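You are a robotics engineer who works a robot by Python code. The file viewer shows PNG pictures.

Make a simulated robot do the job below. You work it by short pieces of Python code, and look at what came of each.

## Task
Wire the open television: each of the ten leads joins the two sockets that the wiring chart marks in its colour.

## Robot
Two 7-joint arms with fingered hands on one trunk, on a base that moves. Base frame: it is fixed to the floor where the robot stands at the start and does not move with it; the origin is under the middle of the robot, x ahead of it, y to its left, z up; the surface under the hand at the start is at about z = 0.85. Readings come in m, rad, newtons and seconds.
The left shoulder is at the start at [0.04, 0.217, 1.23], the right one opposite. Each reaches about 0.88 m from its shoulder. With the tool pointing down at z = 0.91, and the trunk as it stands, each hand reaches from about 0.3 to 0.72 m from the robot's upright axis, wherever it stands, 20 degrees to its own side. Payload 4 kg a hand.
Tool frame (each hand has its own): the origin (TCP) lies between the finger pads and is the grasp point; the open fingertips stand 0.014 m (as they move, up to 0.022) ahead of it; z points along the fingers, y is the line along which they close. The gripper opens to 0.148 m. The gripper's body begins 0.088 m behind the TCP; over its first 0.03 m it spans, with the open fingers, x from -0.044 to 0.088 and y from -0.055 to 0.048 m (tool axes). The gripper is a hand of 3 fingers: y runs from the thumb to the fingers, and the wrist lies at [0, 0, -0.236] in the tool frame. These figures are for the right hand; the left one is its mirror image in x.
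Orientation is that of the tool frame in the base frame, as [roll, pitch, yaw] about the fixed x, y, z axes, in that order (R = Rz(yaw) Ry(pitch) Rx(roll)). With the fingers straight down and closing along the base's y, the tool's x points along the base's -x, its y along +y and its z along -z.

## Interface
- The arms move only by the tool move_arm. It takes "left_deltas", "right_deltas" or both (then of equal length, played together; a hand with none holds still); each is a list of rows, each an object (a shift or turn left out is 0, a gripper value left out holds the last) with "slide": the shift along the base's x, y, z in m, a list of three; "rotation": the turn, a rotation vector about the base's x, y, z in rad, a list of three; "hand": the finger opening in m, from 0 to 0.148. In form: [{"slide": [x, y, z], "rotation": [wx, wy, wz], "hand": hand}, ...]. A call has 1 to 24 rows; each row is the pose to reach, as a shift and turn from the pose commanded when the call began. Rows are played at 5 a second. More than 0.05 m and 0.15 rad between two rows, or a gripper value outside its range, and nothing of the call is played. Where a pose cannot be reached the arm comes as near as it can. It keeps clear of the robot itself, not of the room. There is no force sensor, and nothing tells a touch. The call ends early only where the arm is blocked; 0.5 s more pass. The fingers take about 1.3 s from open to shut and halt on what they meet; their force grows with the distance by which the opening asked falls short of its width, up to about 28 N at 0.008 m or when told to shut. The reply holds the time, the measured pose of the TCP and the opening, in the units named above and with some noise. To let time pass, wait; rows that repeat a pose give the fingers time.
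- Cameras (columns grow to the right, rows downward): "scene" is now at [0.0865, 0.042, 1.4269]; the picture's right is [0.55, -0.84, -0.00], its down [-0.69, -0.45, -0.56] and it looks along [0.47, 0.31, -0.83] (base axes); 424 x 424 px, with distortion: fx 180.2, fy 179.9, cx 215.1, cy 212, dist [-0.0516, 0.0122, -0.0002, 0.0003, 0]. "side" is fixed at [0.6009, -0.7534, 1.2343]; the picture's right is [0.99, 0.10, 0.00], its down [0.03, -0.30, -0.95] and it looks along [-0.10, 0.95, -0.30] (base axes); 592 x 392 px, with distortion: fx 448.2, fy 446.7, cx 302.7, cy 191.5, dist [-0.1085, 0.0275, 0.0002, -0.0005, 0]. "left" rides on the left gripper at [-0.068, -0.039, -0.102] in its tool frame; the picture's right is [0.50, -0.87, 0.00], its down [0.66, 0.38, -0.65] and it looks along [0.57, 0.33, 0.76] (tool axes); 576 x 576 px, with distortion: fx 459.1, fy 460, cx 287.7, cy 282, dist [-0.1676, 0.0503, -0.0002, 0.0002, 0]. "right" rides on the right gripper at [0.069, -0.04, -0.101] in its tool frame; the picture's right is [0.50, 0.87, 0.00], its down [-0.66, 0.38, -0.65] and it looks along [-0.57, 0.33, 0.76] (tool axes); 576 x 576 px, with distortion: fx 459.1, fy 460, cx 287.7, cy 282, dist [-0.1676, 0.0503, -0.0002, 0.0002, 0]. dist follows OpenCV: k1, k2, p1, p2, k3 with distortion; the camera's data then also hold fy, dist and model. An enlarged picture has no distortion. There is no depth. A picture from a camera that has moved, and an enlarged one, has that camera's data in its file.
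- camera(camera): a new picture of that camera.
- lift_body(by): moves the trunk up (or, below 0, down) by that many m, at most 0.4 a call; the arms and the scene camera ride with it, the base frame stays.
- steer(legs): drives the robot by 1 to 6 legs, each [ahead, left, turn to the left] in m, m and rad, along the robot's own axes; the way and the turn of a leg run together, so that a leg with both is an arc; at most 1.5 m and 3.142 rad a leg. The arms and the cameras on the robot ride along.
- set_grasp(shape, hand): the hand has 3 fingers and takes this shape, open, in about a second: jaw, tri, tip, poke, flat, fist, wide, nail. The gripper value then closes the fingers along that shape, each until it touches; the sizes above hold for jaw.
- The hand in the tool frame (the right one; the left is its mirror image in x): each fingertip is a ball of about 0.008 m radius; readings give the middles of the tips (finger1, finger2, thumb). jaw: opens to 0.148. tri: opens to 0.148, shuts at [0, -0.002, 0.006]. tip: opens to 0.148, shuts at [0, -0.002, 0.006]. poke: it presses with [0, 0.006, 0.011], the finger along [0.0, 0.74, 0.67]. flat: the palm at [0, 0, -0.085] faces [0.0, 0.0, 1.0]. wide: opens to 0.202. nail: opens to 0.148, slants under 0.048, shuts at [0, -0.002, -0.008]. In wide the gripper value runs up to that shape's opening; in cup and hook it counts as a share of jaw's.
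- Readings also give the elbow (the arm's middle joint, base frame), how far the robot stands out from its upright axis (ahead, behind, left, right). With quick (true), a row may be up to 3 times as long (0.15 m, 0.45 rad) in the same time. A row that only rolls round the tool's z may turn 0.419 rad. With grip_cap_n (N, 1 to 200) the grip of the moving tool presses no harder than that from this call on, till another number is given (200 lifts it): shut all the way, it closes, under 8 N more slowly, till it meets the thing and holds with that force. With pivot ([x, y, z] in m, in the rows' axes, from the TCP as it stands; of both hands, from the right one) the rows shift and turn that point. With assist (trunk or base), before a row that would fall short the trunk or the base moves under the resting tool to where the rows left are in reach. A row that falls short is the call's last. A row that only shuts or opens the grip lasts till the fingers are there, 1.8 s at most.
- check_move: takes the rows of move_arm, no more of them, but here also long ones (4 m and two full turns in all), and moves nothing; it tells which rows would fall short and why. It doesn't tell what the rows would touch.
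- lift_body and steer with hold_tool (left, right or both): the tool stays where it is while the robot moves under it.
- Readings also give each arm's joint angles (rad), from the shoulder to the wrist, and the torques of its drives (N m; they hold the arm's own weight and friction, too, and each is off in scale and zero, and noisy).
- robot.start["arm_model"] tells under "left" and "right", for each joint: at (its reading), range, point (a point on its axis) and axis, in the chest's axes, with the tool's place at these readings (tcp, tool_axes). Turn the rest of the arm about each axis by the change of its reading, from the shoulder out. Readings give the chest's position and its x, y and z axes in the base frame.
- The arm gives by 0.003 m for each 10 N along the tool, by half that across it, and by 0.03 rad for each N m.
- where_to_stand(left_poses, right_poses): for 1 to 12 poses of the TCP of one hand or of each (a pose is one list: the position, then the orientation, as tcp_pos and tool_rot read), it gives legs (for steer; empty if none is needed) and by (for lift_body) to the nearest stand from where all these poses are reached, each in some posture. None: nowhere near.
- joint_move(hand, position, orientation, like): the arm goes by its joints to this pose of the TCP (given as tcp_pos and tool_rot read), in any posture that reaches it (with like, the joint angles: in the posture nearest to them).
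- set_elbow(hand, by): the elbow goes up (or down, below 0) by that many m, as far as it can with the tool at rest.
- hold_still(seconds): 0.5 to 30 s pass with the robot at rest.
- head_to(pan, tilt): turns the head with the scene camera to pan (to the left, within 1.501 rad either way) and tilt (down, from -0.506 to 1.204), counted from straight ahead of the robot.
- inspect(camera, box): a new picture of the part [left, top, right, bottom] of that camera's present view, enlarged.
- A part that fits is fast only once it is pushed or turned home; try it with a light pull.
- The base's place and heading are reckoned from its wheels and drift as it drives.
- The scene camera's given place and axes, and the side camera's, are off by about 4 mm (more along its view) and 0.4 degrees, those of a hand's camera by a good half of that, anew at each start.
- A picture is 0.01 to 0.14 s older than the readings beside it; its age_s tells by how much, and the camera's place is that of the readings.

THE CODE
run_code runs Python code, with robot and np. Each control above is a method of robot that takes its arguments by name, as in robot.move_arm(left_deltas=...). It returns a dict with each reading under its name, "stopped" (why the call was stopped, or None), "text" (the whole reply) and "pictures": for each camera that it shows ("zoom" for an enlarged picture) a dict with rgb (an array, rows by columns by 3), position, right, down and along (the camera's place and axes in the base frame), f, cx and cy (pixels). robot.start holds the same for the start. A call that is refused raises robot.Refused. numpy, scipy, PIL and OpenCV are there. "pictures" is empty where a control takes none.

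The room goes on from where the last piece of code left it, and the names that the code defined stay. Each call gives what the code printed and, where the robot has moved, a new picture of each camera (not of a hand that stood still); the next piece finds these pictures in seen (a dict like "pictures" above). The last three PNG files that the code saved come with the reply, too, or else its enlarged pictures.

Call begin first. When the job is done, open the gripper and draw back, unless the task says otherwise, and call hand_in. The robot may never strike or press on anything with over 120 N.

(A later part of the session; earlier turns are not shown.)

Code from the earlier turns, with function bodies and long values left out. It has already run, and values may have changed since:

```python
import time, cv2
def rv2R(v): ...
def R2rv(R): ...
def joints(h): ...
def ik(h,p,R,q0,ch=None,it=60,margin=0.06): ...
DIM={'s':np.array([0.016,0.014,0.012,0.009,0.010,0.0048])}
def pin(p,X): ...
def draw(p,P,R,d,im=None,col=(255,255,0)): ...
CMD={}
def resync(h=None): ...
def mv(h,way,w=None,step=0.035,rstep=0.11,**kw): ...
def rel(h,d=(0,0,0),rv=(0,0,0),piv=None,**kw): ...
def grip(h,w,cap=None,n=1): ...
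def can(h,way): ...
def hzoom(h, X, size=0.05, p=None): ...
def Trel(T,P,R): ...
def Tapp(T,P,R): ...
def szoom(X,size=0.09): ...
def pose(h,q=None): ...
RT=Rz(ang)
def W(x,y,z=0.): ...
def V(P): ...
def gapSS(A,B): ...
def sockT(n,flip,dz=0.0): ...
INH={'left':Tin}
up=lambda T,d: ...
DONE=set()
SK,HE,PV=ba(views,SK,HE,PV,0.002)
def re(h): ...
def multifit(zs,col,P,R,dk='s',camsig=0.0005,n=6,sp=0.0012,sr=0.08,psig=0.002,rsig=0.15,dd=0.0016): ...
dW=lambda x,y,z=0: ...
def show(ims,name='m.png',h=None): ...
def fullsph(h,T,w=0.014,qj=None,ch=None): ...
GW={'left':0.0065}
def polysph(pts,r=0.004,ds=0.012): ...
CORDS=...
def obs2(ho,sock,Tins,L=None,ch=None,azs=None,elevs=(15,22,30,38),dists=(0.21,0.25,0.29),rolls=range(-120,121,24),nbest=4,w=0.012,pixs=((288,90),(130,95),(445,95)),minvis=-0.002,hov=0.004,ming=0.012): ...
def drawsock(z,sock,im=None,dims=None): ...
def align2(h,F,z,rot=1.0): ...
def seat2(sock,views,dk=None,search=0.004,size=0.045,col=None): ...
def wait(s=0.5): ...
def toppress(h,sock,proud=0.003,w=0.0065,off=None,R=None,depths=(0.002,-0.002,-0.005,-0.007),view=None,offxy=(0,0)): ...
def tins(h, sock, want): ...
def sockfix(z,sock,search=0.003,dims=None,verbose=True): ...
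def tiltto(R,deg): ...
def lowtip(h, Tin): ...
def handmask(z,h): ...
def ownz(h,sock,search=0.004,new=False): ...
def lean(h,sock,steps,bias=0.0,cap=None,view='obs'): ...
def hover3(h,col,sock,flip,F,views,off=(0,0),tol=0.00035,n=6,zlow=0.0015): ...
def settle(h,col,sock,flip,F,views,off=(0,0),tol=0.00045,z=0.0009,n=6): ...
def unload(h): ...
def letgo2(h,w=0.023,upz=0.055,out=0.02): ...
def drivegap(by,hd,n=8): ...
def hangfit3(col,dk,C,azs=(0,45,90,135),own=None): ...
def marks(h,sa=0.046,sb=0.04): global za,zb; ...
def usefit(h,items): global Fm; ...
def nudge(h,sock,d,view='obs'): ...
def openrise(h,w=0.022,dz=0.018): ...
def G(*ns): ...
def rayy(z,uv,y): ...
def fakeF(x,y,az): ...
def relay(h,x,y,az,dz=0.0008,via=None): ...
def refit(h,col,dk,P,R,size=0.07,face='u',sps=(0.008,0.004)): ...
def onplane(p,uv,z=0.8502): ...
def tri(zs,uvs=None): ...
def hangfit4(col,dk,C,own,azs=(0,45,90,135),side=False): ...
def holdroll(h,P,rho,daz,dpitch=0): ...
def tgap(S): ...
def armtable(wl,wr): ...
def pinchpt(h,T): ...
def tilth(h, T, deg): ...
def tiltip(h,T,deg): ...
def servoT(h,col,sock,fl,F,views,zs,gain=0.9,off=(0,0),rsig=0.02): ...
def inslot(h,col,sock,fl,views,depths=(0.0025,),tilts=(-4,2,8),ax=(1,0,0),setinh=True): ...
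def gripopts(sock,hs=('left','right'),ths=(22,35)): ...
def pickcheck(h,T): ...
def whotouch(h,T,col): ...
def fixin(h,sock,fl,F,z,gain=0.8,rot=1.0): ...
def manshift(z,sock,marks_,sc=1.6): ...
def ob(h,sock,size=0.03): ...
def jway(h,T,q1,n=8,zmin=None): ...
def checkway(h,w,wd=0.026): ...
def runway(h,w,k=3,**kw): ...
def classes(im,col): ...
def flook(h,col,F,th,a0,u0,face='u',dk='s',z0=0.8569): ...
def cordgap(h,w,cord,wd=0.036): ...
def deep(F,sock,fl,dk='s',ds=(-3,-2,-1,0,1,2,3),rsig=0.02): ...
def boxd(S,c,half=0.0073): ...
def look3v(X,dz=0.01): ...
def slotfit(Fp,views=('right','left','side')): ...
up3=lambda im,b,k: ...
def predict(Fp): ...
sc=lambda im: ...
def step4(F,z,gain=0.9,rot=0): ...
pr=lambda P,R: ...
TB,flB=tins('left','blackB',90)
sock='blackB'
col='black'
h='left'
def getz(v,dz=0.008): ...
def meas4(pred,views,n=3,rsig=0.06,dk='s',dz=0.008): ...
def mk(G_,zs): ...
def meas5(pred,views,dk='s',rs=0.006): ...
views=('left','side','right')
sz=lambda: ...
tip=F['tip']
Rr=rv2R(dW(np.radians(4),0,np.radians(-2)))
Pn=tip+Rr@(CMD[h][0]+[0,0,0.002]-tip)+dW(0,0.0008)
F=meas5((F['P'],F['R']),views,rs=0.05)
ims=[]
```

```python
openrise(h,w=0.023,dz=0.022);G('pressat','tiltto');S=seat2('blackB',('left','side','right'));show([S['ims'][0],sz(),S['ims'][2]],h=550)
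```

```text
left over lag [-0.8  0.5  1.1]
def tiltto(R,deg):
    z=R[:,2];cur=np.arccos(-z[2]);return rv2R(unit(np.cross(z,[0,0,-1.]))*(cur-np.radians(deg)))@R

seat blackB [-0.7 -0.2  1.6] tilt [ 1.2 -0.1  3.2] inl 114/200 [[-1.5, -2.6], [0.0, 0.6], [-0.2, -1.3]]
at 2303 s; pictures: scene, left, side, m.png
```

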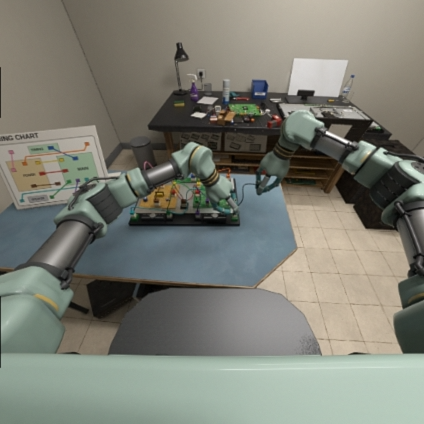

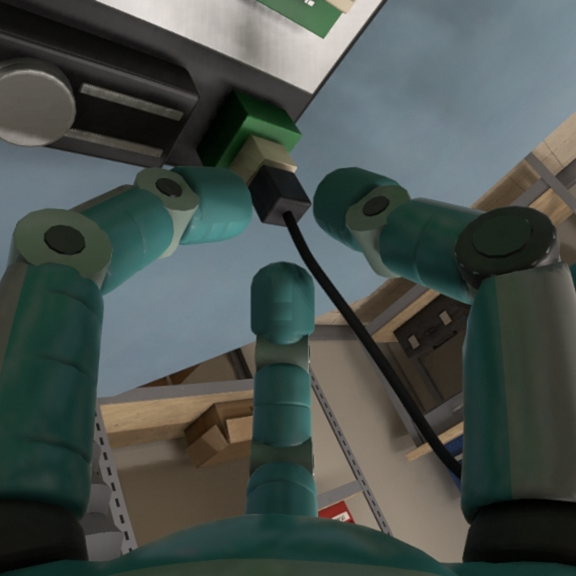

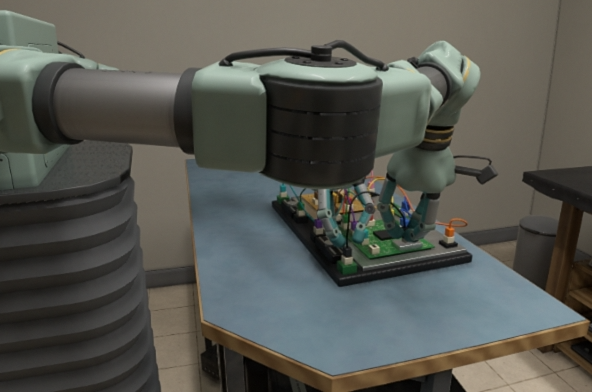

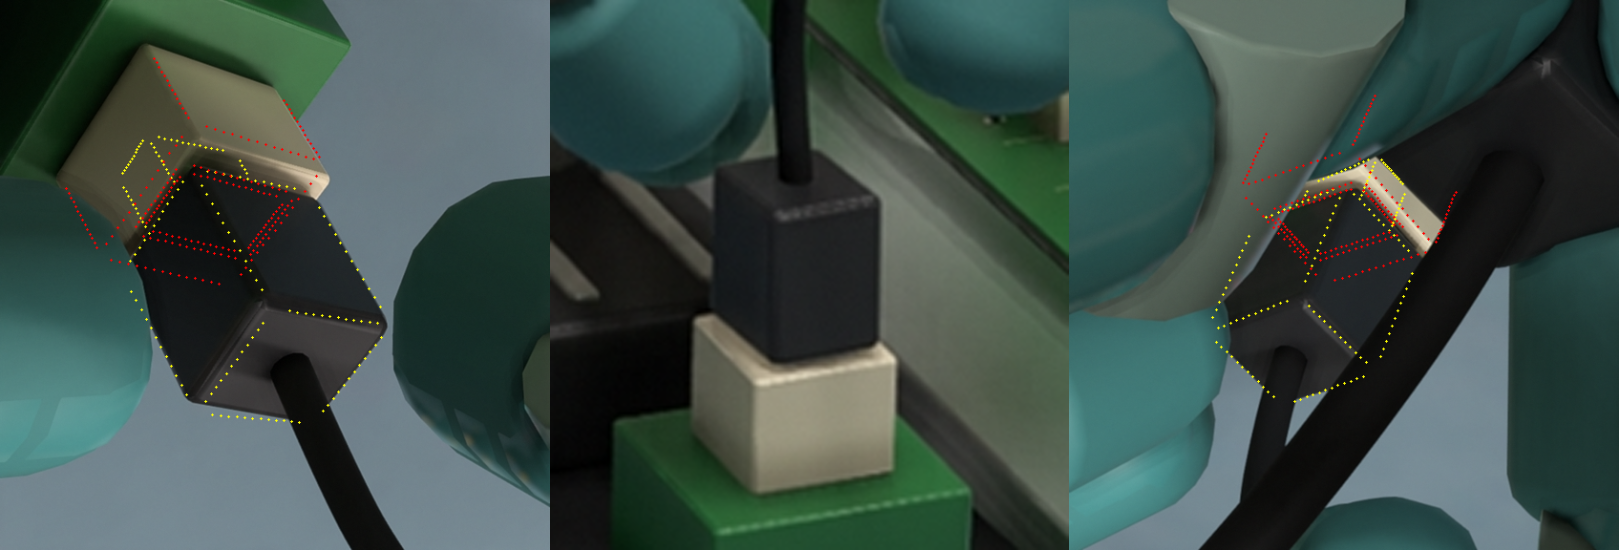

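```python
resync(h);R14=tiltto(CMD[h][1],14);Tt=(CMD[h][0],R14);print(gapSS(fullsph(h,Tt,0.02),fullsph('right',CMD['right'])))
s0=sz();r=toppress(h,'blackB',proud=0.001,R=R14,view=None,depths=(0.002,-0.002,-0.004,-0.006));print(type(r));s1=sz()
unload(h);grip(h,0.024,cap=6);wait(1.0);rel(h,(0,0,0.012),step=0.005,verbose=False);wait(0.4);show([s0,s1,sz()],h=550)
```

```text
0.010009659021720518
tilt 14 off -1.9
cmd 2.0 at 4.4 lat [-0.4 -2.3]
cmd -2.0 at 1.3 lat [0.5 0.4]
cmd -4.0 at 0.3 lat [1.1 0.3]
left at [ 0.6034 -0.0456  0.9247] err mm [0.4 1.4 6.1] deg [-0.2 -0.4  0.1] w 0.0042
cmd -6.0 at 0.1 lat [0.9 1. ]
<class 'list'>
at 2322 s; pictures: scene, left, side, m.png
```

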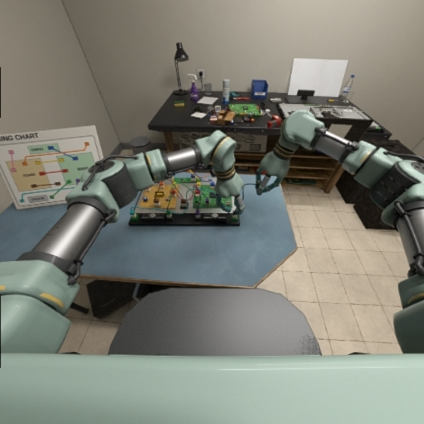

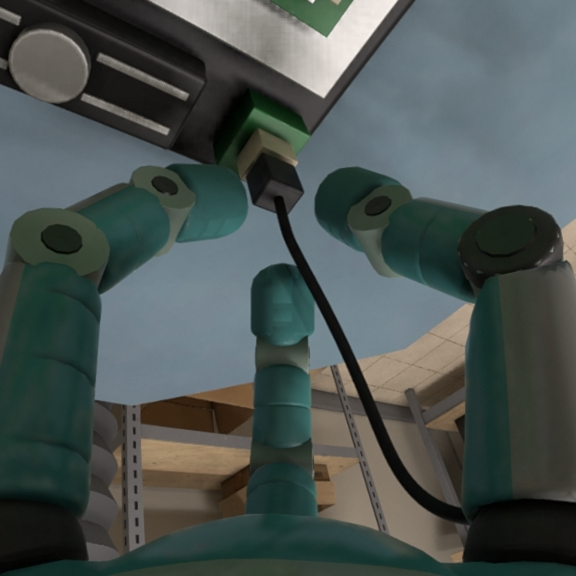

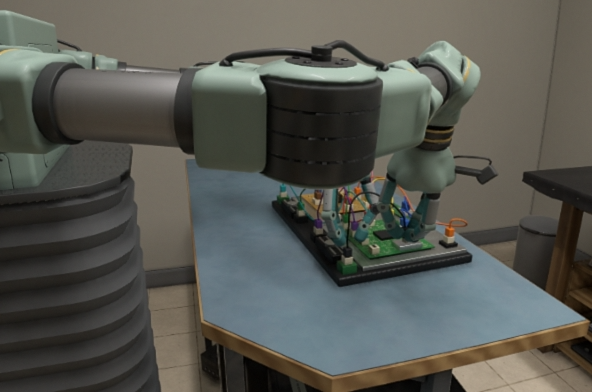

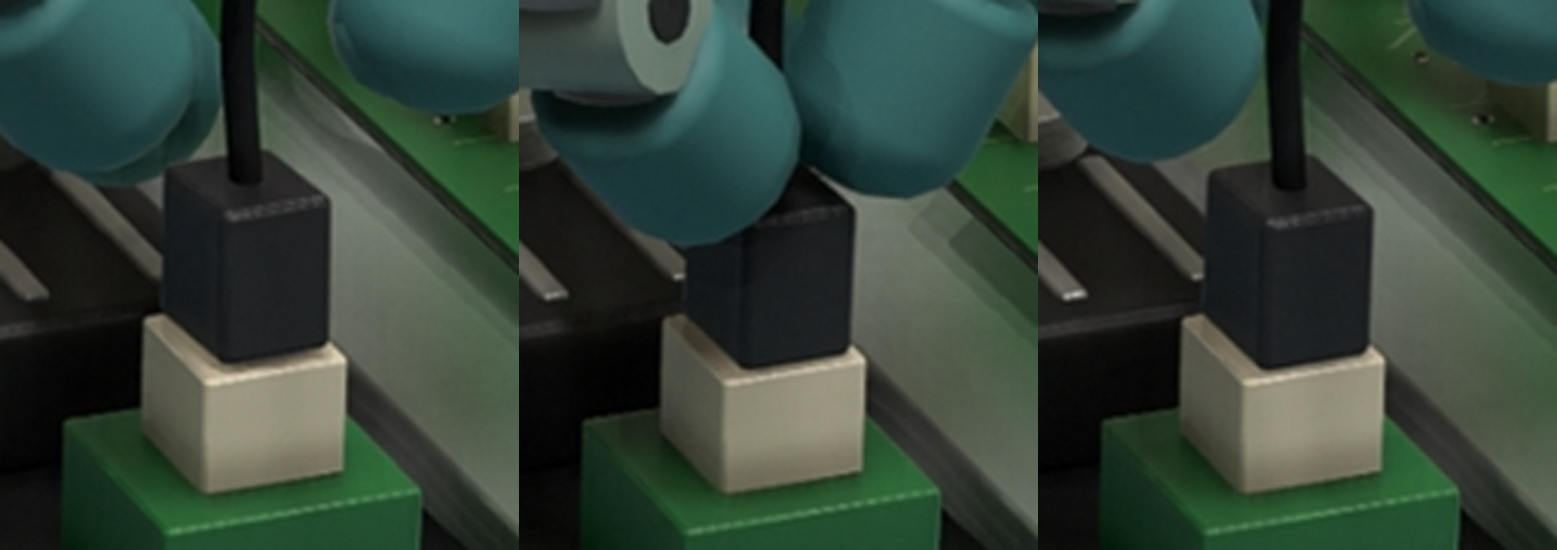

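```python
DONE.add('blackB');resync('left');P0,R0=CMD['left'];R2_=TB[1]
w=[(P0+dW(0,0.006,0.02),R0),(P0+dW(-0.01,0.025,0.055),R0),(P0+dW(-0.04,0.07,0.13),R2_)];checkway('left',w,0.024);ok,t=can('left',w);print(ok)
if ok:mv('left',w,step=0.012,verbose=False);grip('left',0.012,cap=5);wait(0.5)
h='right';sock='blackA';X=SK[sock];TA,fl=tins(h,sock,270)
CORDS['black']=polysph([(0.528,-0.299,0.915),(0.528,-0.299,0.96),(0.54,-0.28,0.99),(0.565,-0.255,0.99),(0.585,-0.26,0.96)])
O=obs2('left',sock,TA,azs=(126,134,142,150,158),elevs=(20,25),dists=(0.21,0.24,0.27),rolls=range(-48,73,12),nbest=8);print(joints('left'))
```

```text
table 0.180 tv 0.041 cords 0.047 chart 0.353 other 0.001 margin 0.54 j6 1.66 ok 1 [ 1.46  0.47 -1.2   1.69 -1.95  1.66  0.31]
True
right blackA flip 0 z [ 0.02  0.24 -0.97] cords {} plugs 0.027
851 candidates
sc -0.65 az 126 el 20 D 0.21 roll 24 vis 12.1 gap 0.034 cord 0.017 need 0.000 (445, 95) [ 0.499 -0.243  0.945] [ 1.   0.5 -1.1  2.  -2.5  1.3  1.4]
sc -0.33 az 126 el 20 D 0.21 roll 36 vis 12.1 gap 0.041 cord 0.025 need 0.000 (445, 95) [ 0.495 -0.241  0.934] [ 1.   0.5 -1.1  2.  -2.7  1.4  1.3]
[ 1.45   0.469 -1.185  1.714 -1.972  1.677  0.33 ]
at 2327 s; pictures: scene, left, side
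```

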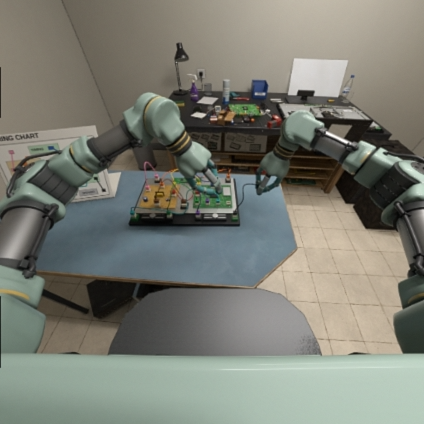

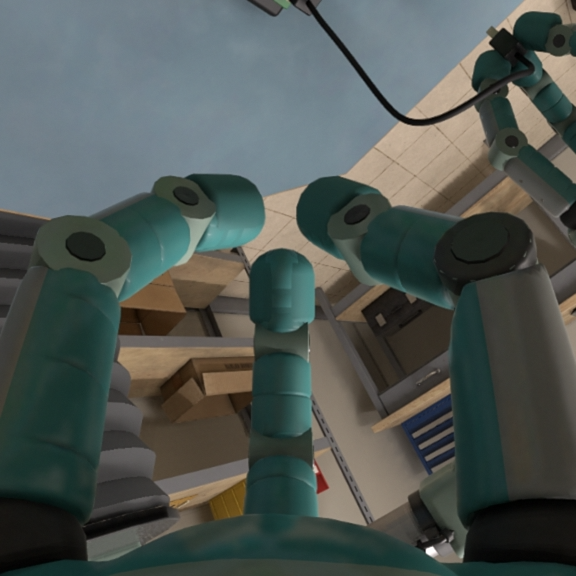

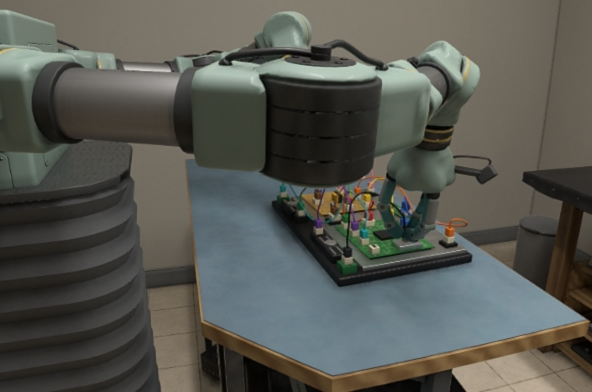

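```python
To=O[0];Tu=(To[0]+dW(-0.02,0.02,0.11),To[1]);qo,ok=ik('left',*Tu,np.array([1.4,0.55,-1.3,2.0,-2.3,1.3,1.4]),it=60);print(ok,qo)
w=jway('left',Tu,qo,n=6)+[(To[0]+dW(-0.01,0.005,0.04),To[1]),To];g=checkway('left',w,0.014)
if g[0]>0.03 and g[1]>0.015 and g[2]>0.005 and g[4]>0.03 and g[5]>0.1:
    print(runway('left',w,k=4,step=0.02),joints('left'))
    wr=[(W(0.592,-0.33,0.97),TA[1]),(TA[0]+dW(0,-0.01,0.04),TA[1]),up(TA,0.02)];g=checkway('right',wr,0.014)
    if g[0]>0.03 and g[4]>0.02 and can('right',wr)[0]:mv('right',wr,step=0.012);wait(0.6)
show([szoom(X+[0,0,0.03],0.12)['rgb']],h=550)
```

```text
True [ 1.3353  0.6282 -1.2101  2.0973 -2.2818  1.311   1.5892]
table 0.096 tv 0.030 cords 0.017 chart 0.322 other 0.120 margin 0.34 j6 1.33 ok 1 [ 0.96  0.51 -1.06  1.96 -2.52  1.33  1.37]
True [ 0.955  0.499 -1.056  1.974 -2.548  1.351  1.375]
table 0.157 tv 0.018 cords -0.004 chart 0.516 other 0.040 margin 0.68 j6 1.67 ok 1 [ 1.43  0.32 -1.45  1.15  2.08 -1.67 -2.32]
right at [ 0.6589 -0.0167  0.9322] err mm [ 0.9 -1.7  0.5] deg [ 0.2  0.2 -0.3] w 0.0125
at 2336 s; pictures: scene, right, left, side, m.png
```

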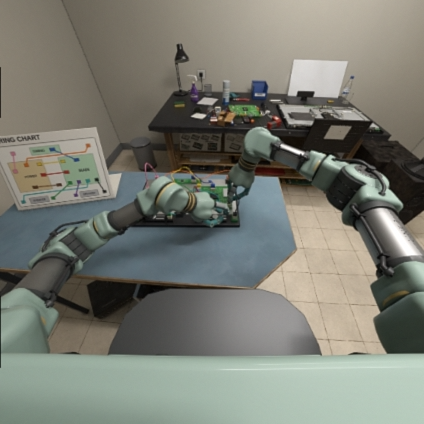

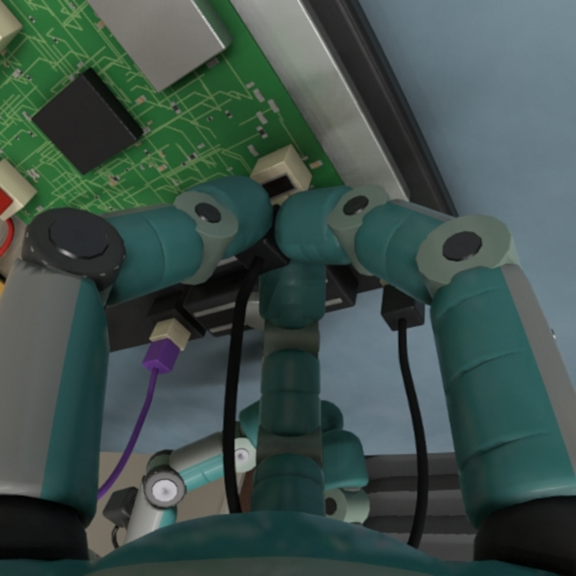

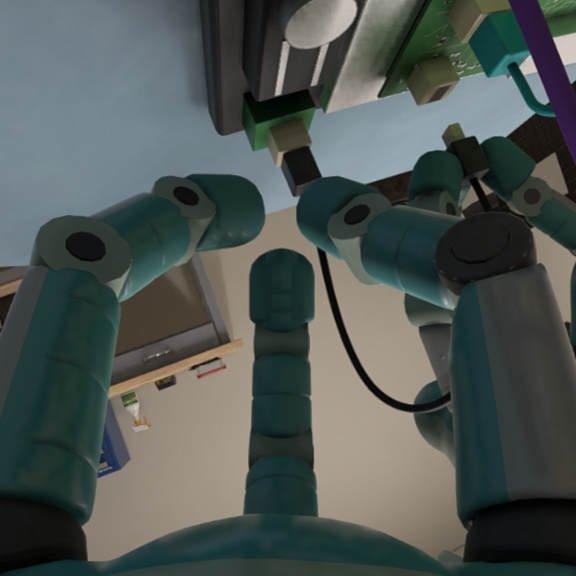

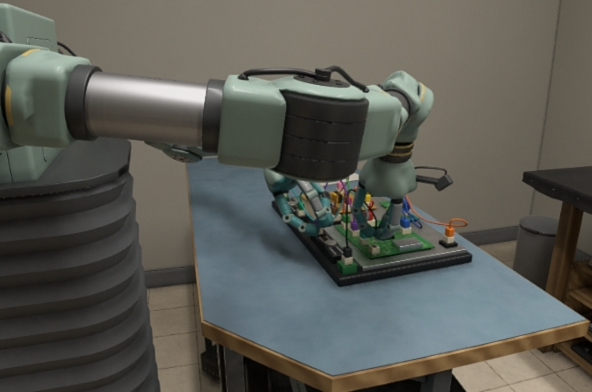

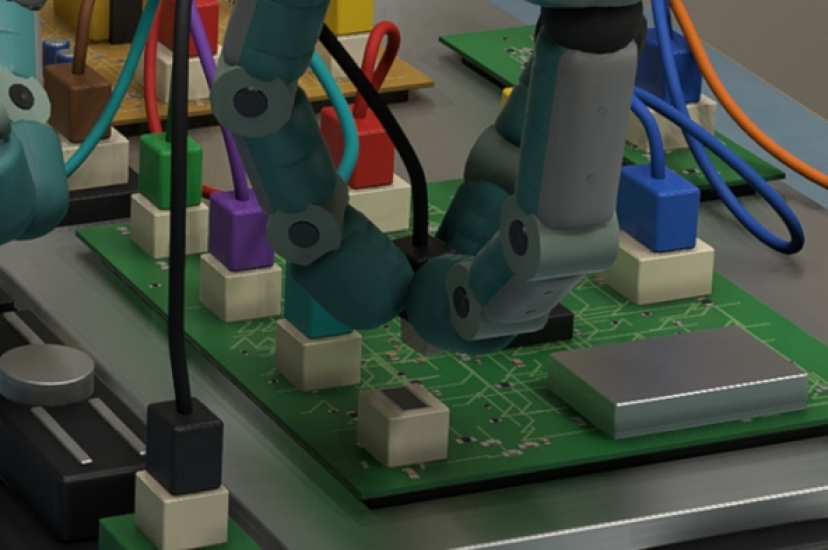

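```python
views=('right','left','side');zs=[getz(v,0.014) for v in views];print([(z['sh']*1000).round(1) for z in zs]);Pq,Rq=Tapp(pose(h),*INH[h])
c=[multifit(zs,col,Pq+dW(*d),Rq,'s',n=4,psig=0.003,rsig=0.12,camsig=0.0004) for d in((0,0,0),(0.002,0.0,0.0),(0.002,-0.002,0.001),(0,0,0.002))]
for f in c:print(f['inl'],f['n'],((V(f['P']+0.008*f['R'][:,0])-V(X))*1000).round(1),np.degrees(RT.T@R2rv(f['R']@sockT(sock,fl)[1].T)).round(1),(f['off']*1000).round(1).tolist())
F=mk(max(c,key=lambda f:f['inl']),zs);F['tool']=pose(h);ims=[drawsock(z,sock,im) for z,im in zip(zs,F['ims'])];show([ims[0],ims[1],sc(ims[2]),sc(zs[2]['rgb'])],h=500)
```

```text
[array([0. , 0.7]), array([0.1, 0.3]), array([0.3, 0.3])]
111 137 [ 0.8 -5.1 14.4] [-3.6 -2.   4.1] [[-1.0, 0.4, -1.2], [2.3, -1.3, -0.7], [0.3, 4.3, -1.8]]
53 85 [ 2.6 -1.  13. ] [4.7 2.  1.9] [[-1.2, 0.8, -2.0], [-1.4, 0.7, 0.7], [-0.2, 0.6, -0.4]]
116 135 [ 0.8 -5.1 14.4] [-3.6 -2.   4.2] [[-1.0, 0.4, -1.2], [2.2, -1.3, -0.7], [0.3, 4.2, -1.8]]
109 143 [ 1.2 -5.8 14.1] [-3.1 -1.5  4.4] [[3.9, -1.8, 4.5], [1.7, -0.9, -0.4], [-0.4, -1.6, 0.7]]
at 2336 s; pictures: m.png
```

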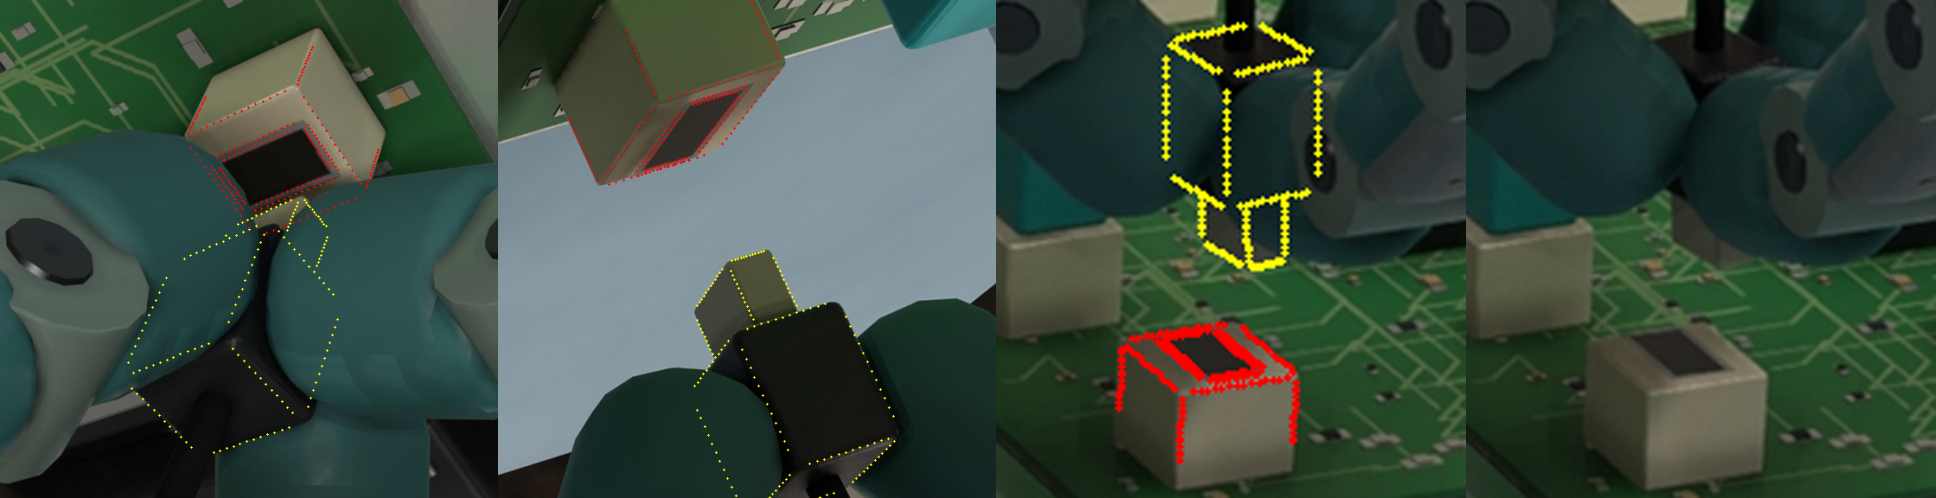

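```python
z=zs[0];dl=z['sh'][0]*np.array(z['right'])+z['sh'][1]*np.array(z['down']);INH[h]=Trel(z['tool'],F['P']+F['offp'][0]+dl,F['R']);print(lowtip(h,INH[h]))
F['rv']=F['rv']-dW(np.radians(-0.8),0);align2(h,F,0.006,rot=0.95);F=meas4(predict(F),views,n=1,rsig=0.03);show([F['ims'][0],F['ims'][1],sc(F['ims'][2]),sc(F['raw'][2])],h=500)
```

```text
[[ -9.8  13.8   1.2]
 [ -9.4   1.3  12.3]
 [ -9.7   3.3 -11.2]]
[109, 106, 105] tip [-1.3  1.1  4.6] rot [-0.7  0.8  0.7] [[-1.0, -0.1], [0.1, 0.2], [0.0, 0.3]] [[0.0, 0.1, -0.5], [2.2, -1.1, -0.4], [-0.5, -2.0, 0.8]]
at 2338 s; pictures: scene, right, side, m.png
```

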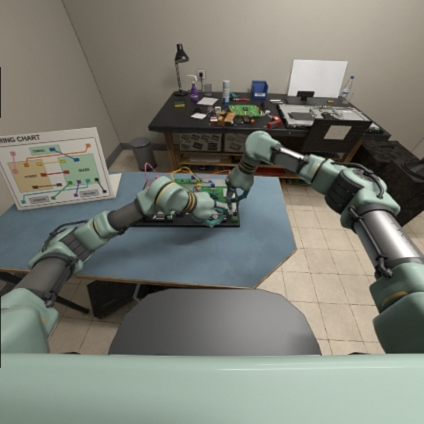

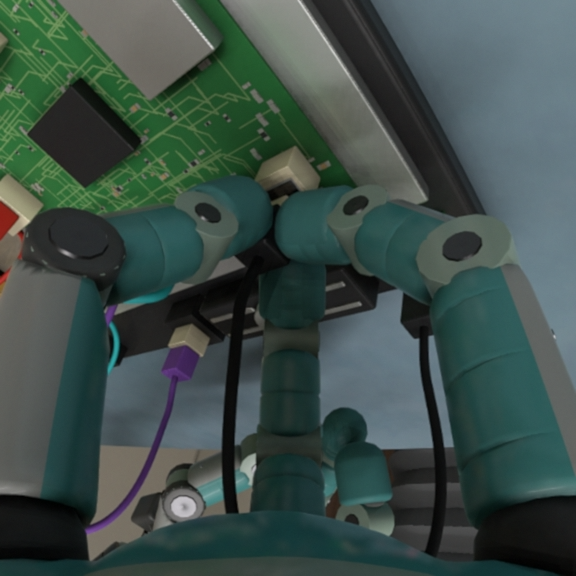

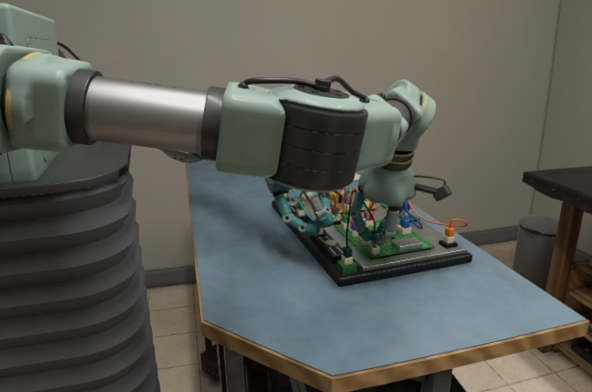

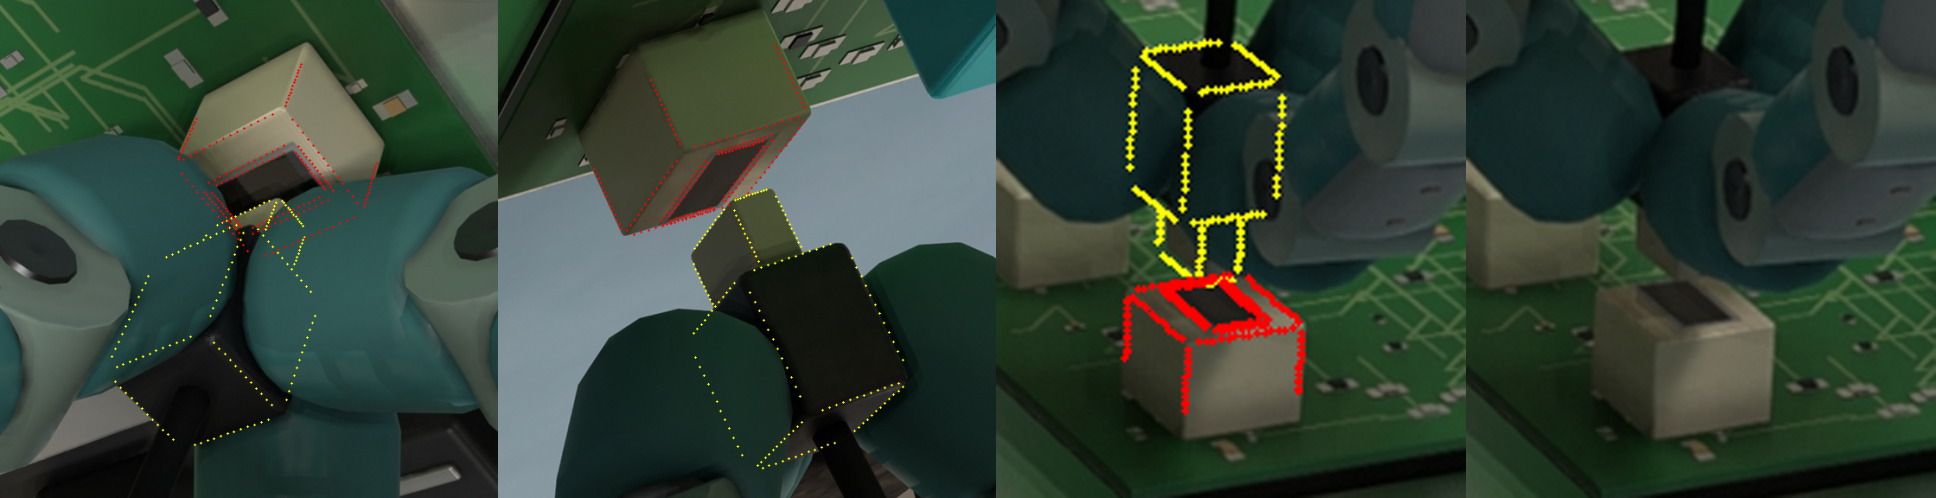

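```python
resync(h);nudge(h,sock,(0.0012,-0.001,-0.0028));F=meas5(predict(F),views);show([F['ims'][0],F['ims'][1],F['raw'][1],sc(F['raw'][2])],h=500)
```

```text
tool above seat 10.4 true lag 0.7 lat [-0.4  0.5]
[98, 97, 91, 91, 95, 92, 90] tip [-1.2  1.3  2.6] pred [-0.5  0.6  2.5] rot [-0.8  0.6  0.9] [[-1.1, 0.6, -1.5], [3.5, -1.9, -1.2], [-0.3, -2.3, 1.1]]
at 2339 s; pictures: scene, right, side, m.png
```

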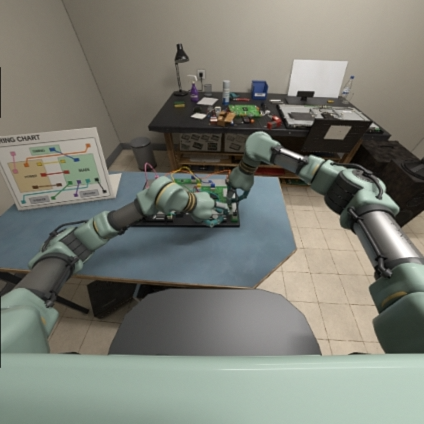

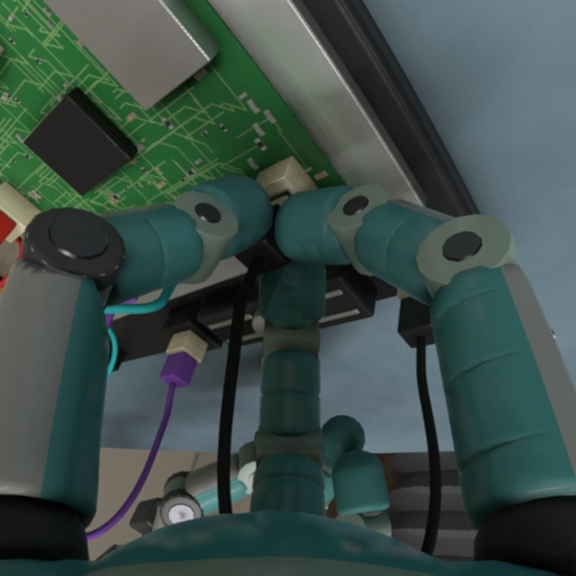

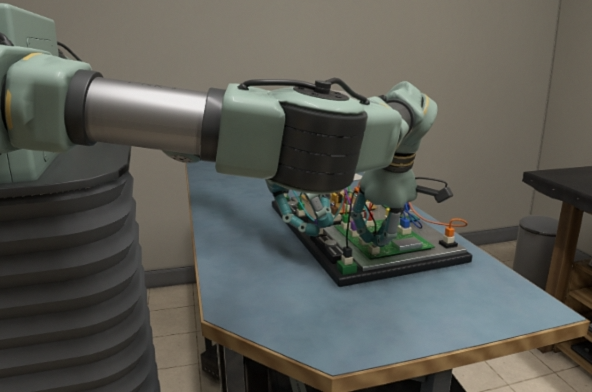

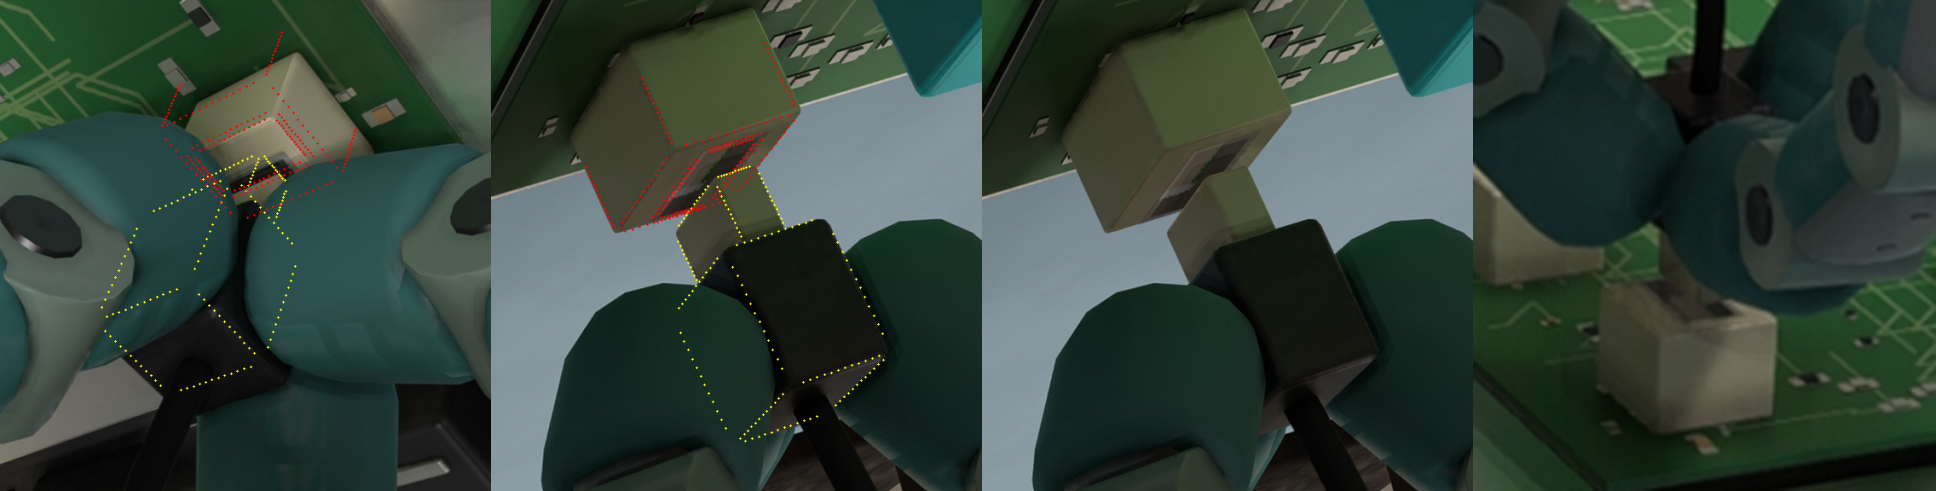

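```python
views=('left','side');F=meas5((F['P']+dW(0.0008,-0.0008,-0.0002),F['R']),views);show([F['ims'][0],sc(F['ims'][1]),sc(F['raw'][1])],h=600)
```

```text
[77, 79, 81, 79, 77, 80, 79] tip [-0.4  0.3  2.3] pred [-0.4  0.5  2.4] rot [-0.7  0.5  0.9] [[2.4, -1.3, -0.9], [-0.1, -1.2, 0.5]]
at 2339 s; pictures: m.png
```

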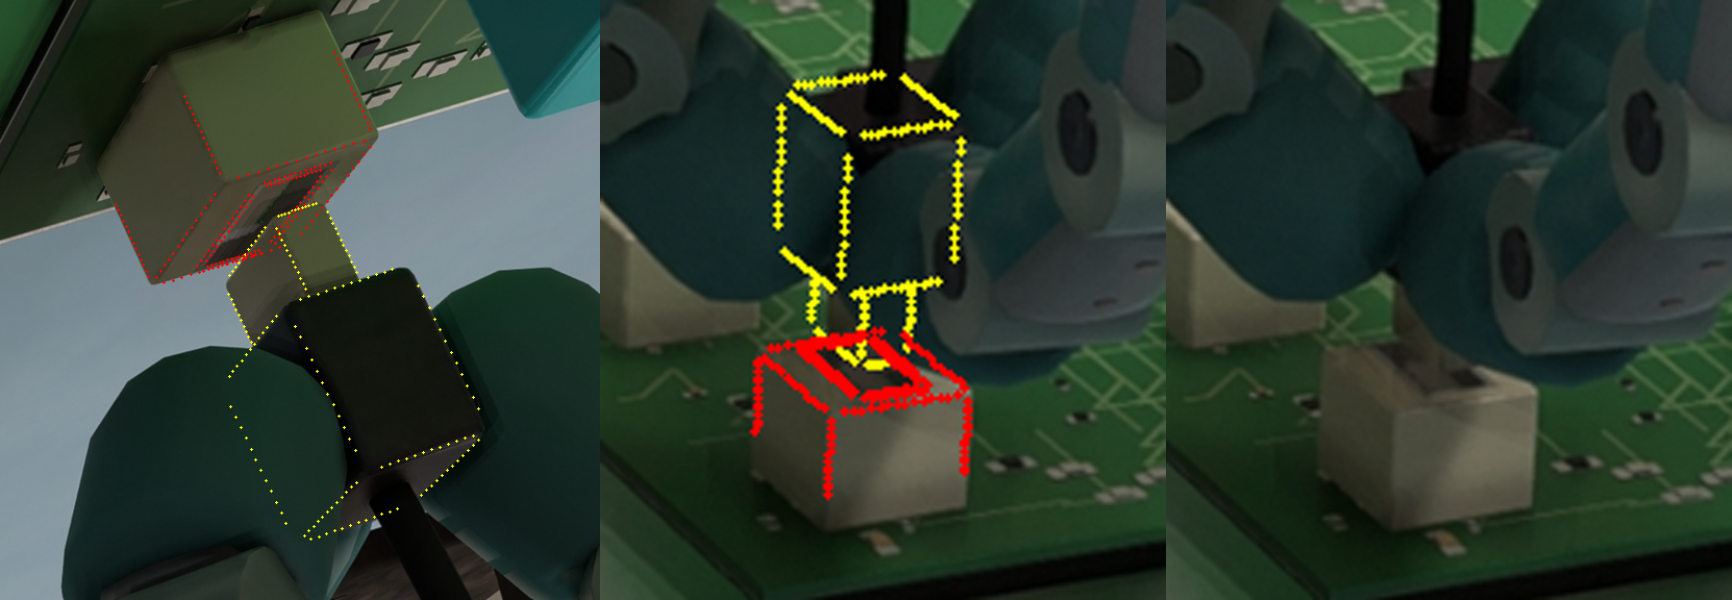

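```python
br=lambda im,g=0.6:(255*(im/255.)**g).astype('u1')
z=F['zs'][1];b=(255,175,335,255);k=9
ov=drawsock(z,sock,z['rgb'].copy())
def big(z,b,k,pts=()):
    im=br(cv2.resize(z['rgb'][b[1]:b[3],b[0]:b[2]],None,fx=k,fy=k,interpolation=cv2.INTER_CUBIC)).copy()
    for p,c in pts:
        u=(pin(z,np.array([p]))[0]-b[:2]+0.5)*k;cv2.circle(im,(int(u[0]),int(u[1])),3,c,-1)
    return im
pts=[(X+dW(sx*0.00335,sy*0.00565),(255,0,0)) for sx in(-1,1) for sy in(-1,1)]+[(F['tip']+dW(sx*0.0025,sy*0.00485),(255,255,0)) for sx in(-1,1) for sy in(-1,1)]
zo=sockfix(hzoom('right',X+[0,0,0.003],0.03),sock,0.0015)
show([big(z,b,k,pts),br(drawsock(zo,sock,draw(zo,F['P'],F['R'],DIM['s'])))],h=720);print(zo['sh'])
```

```text
[-0.0013  0.0005]
at 2339 s; pictures: m.png
```

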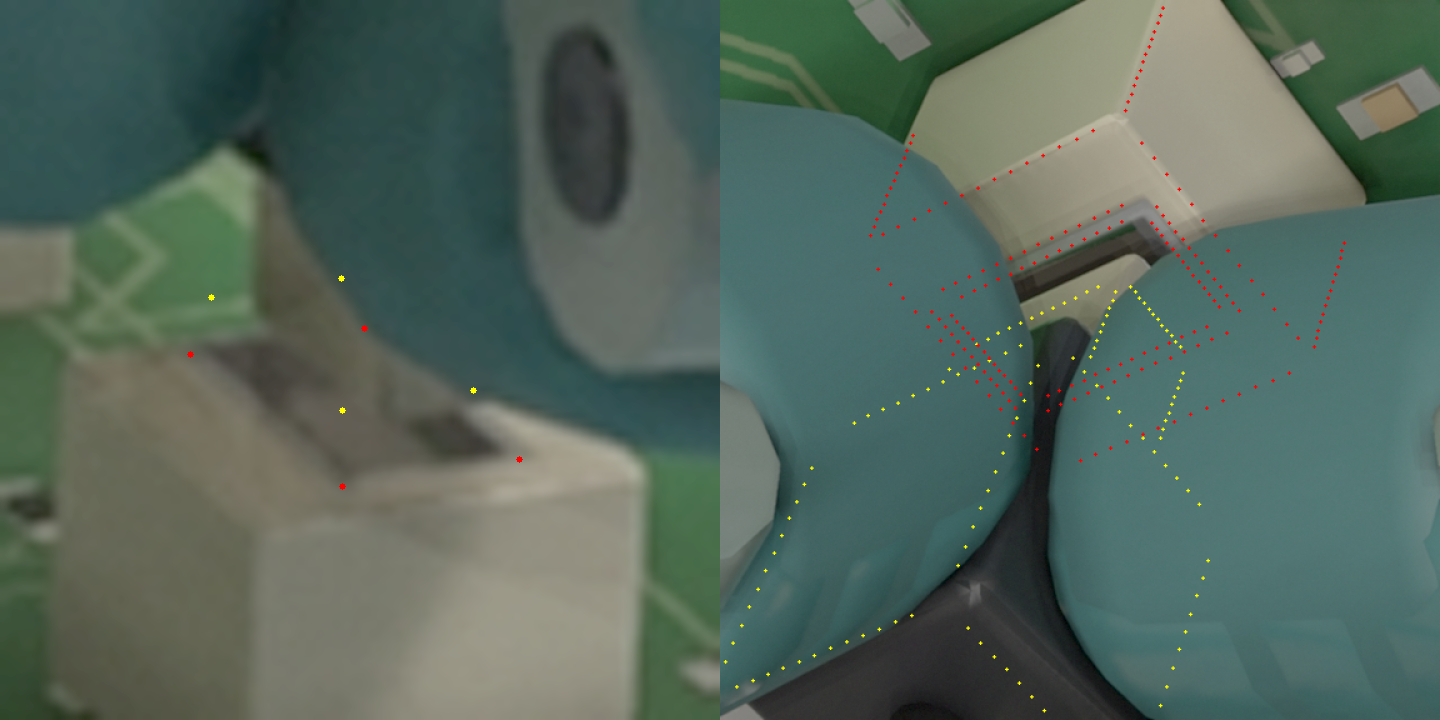

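```python
tp_=F['tip'];zl=F['zs'][0];p1=lambda z,P:pin(z,np.array([P]))[0]
Xt,e=tri([(z,p1(z,tp_)+np.array([43,21])/9),(zo,p1(zo,tp_)+np.array([22,-27])*576/720),(zl,p1(zl,tp_+F['off'][0]))]);print((RT.T@(Xt-X)*1000).round(2),np.round(e,4)*1000)
F['P']=F['P']+Xt-tp_;mk(F,F['zs'])
```

```text
[ 0.41 -1.11  1.9 ] [0.1 0.3 0.2]
at 2339 s; pictures: none, as the robot has not moved
```

```python
def look4(F):
    P,R=predict(F);tip=P+0.008*R[:,0];z=getz('side');zo=sockfix(hzoom('right',X+[0,0,0.003],0.03),sock,0.002);zl=sockfix(hzoom('left',X+[0,0,0.003],0.03),sock,0.002)
    cs=[(tip+dW(sx*0.0025,sy*0.00485),(255,255,0)) for sx in(-1,1) for sy in(-1,1)];pts=[(X+dW(sx*0.00335,sy*0.00565),(255,0,0)) for sx in(-1,1) for sy in(-1,1)]+cs
    print('pred tip',(RT.T@(tip-X)*1000).round(1),zo['sh']*1000,zl['sh']*1000)
    show([big(z,b,k,pts),big(zo,(108,48,468,408),2,pts),big(zl,(108,108,468,468),2,pts)],h=620);return z,zo,zl,tip
nudge(h,sock,(-0.0003,0.0009,-0.001));Z=look4(F)
```

```text
tool above seat 10.2 true lag 1.5 lat [0.5 1.5]
pred tip [1.  0.8 1.7] [1.4268 0.    ] [0.0875 0.2625]
at 2340 s; pictures: scene, side, m.png
```

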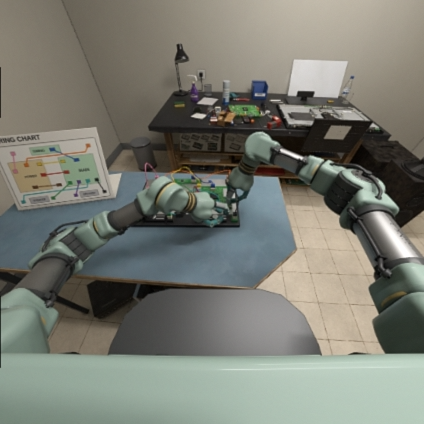

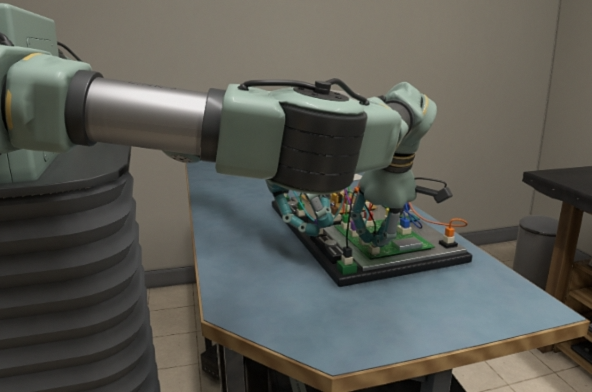

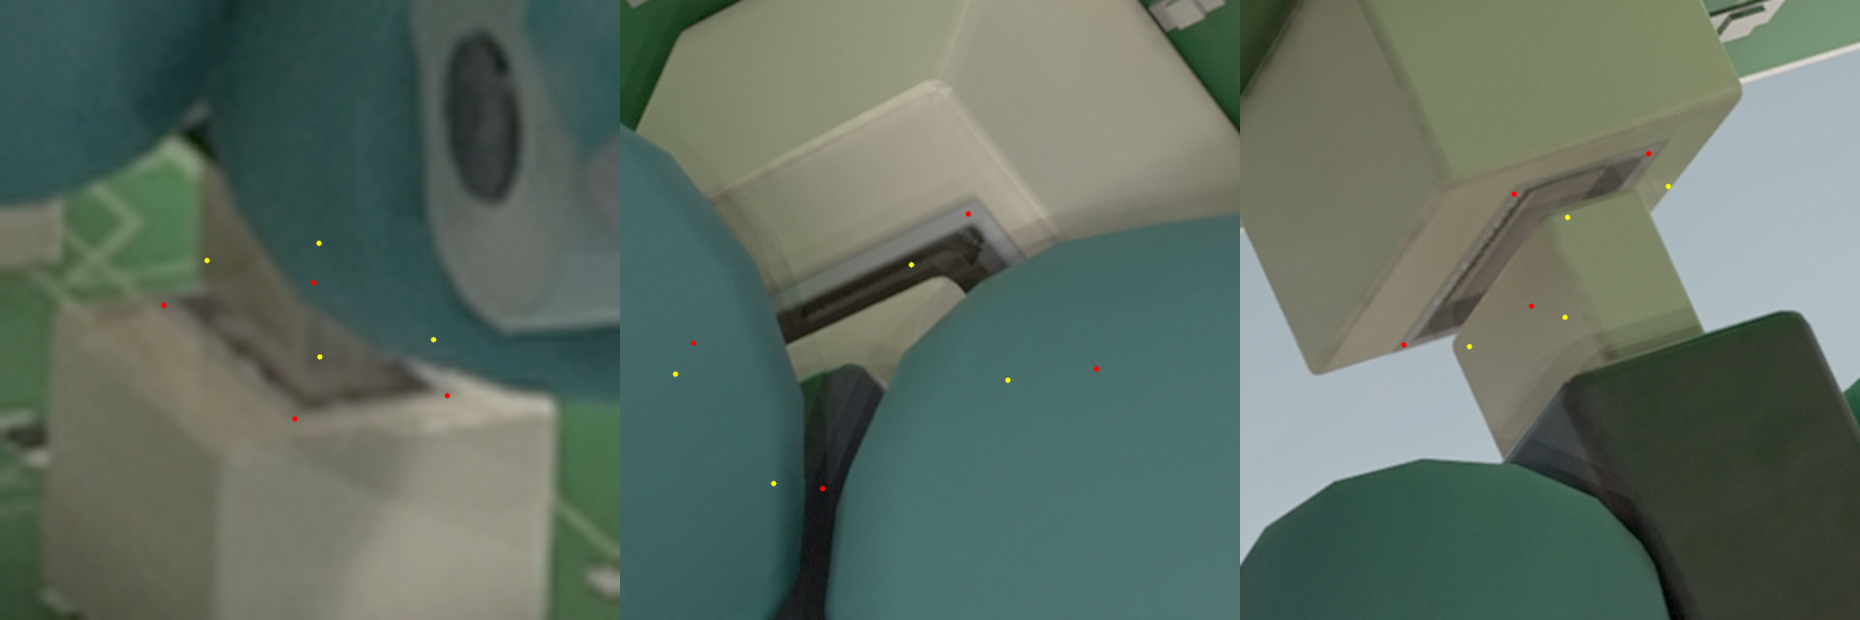

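```python
def fix4(Z,s1,s2,s3):
    z,zo,zl,tip=Z;Xt,e=tri([(z,p1(z,tip)+np.array(s1)/7.75),(zo,p1(zo,tip)+np.array(s2)/1.722),(zl,p1(zl,tip)+np.array(s3)/1.722)]);print((RT.T@(Xt-X)*1000).round(2),np.round(e,4)*1000)
    P,R=predict(F);F['P'],F['R'],F['tool']=P+Xt-tip,R,pose(h);mk(F,F['zs'])
fix4(Z,(-6,21),(39,8),(-21,-1))
```

```text
[0.28 0.2  1.22] [0.2 0.3 0.2]
at 2340 s; pictures: none, as the robot has not moved
```

```python
ob_=lambda:br(hzoom('left',X+[0,0,0.005],0.035)['rgb'])
nudge(h,sock,(-0.0002,-0.0001,-0.0016));a=ob_();nudge(h,sock,(0,0,-0.0014));show([a,ob_(),big(getz('side'),b,k)],h=560)
```

```text
tool above seat 8.6 true lag 1.5 lat [-0.7  0.6]
tool above seat 7.6 true lag 1.9 lat [-0.6  1.9]
at 2342 s; pictures: scene, side, m.png
```

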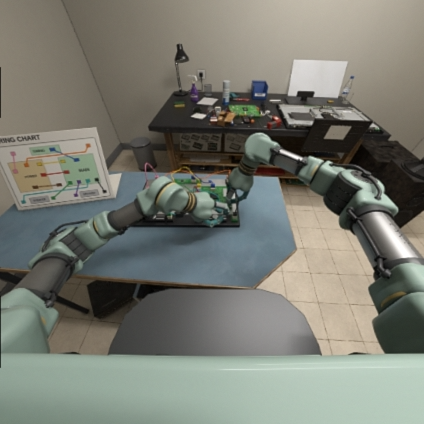

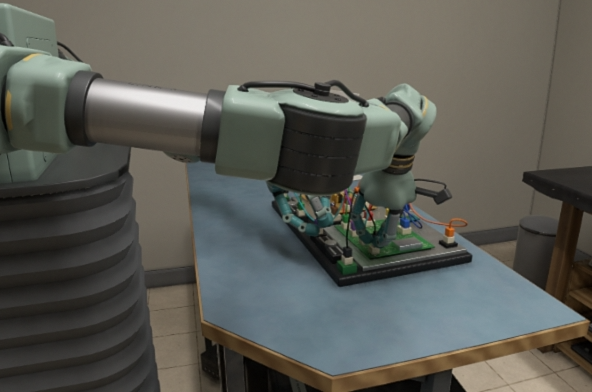

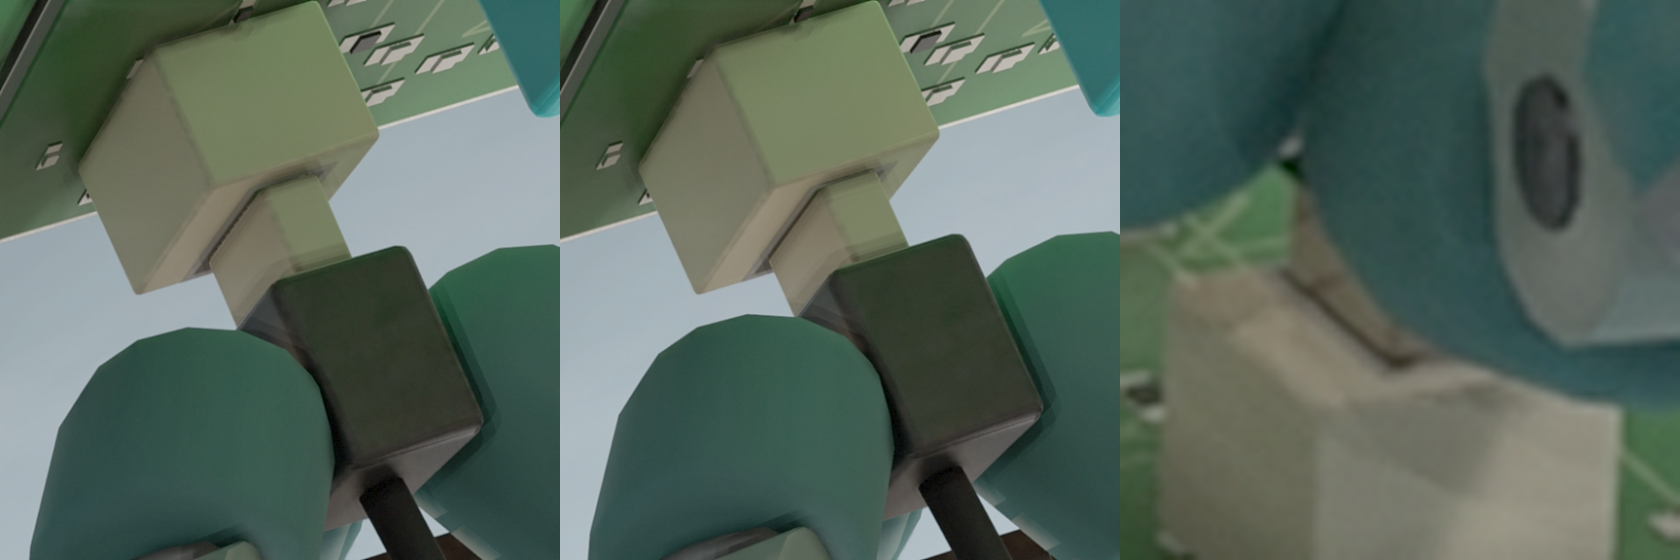

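```python
grip(h,GW[h],cap=12);ims=[]
for s in(0.0015,0.0015,0.0015):lean(h,sock,(s,));ims.append(ob_())
show(ims,h=560)
```

```text
tool above seat 7.2 true lag 3.0 lat [-0.7  1.9] [4.2 2.3 2. ]
tool above seat 6.7 true lag 4.0 lat [-1.9  0.9] [4.2 2.3 2. ]
tool above seat 5.8 true lag 4.6 lat [0.5 1.4] [4.2 2.3 2. ]
at 2346 s; pictures: scene, side, m.png
```

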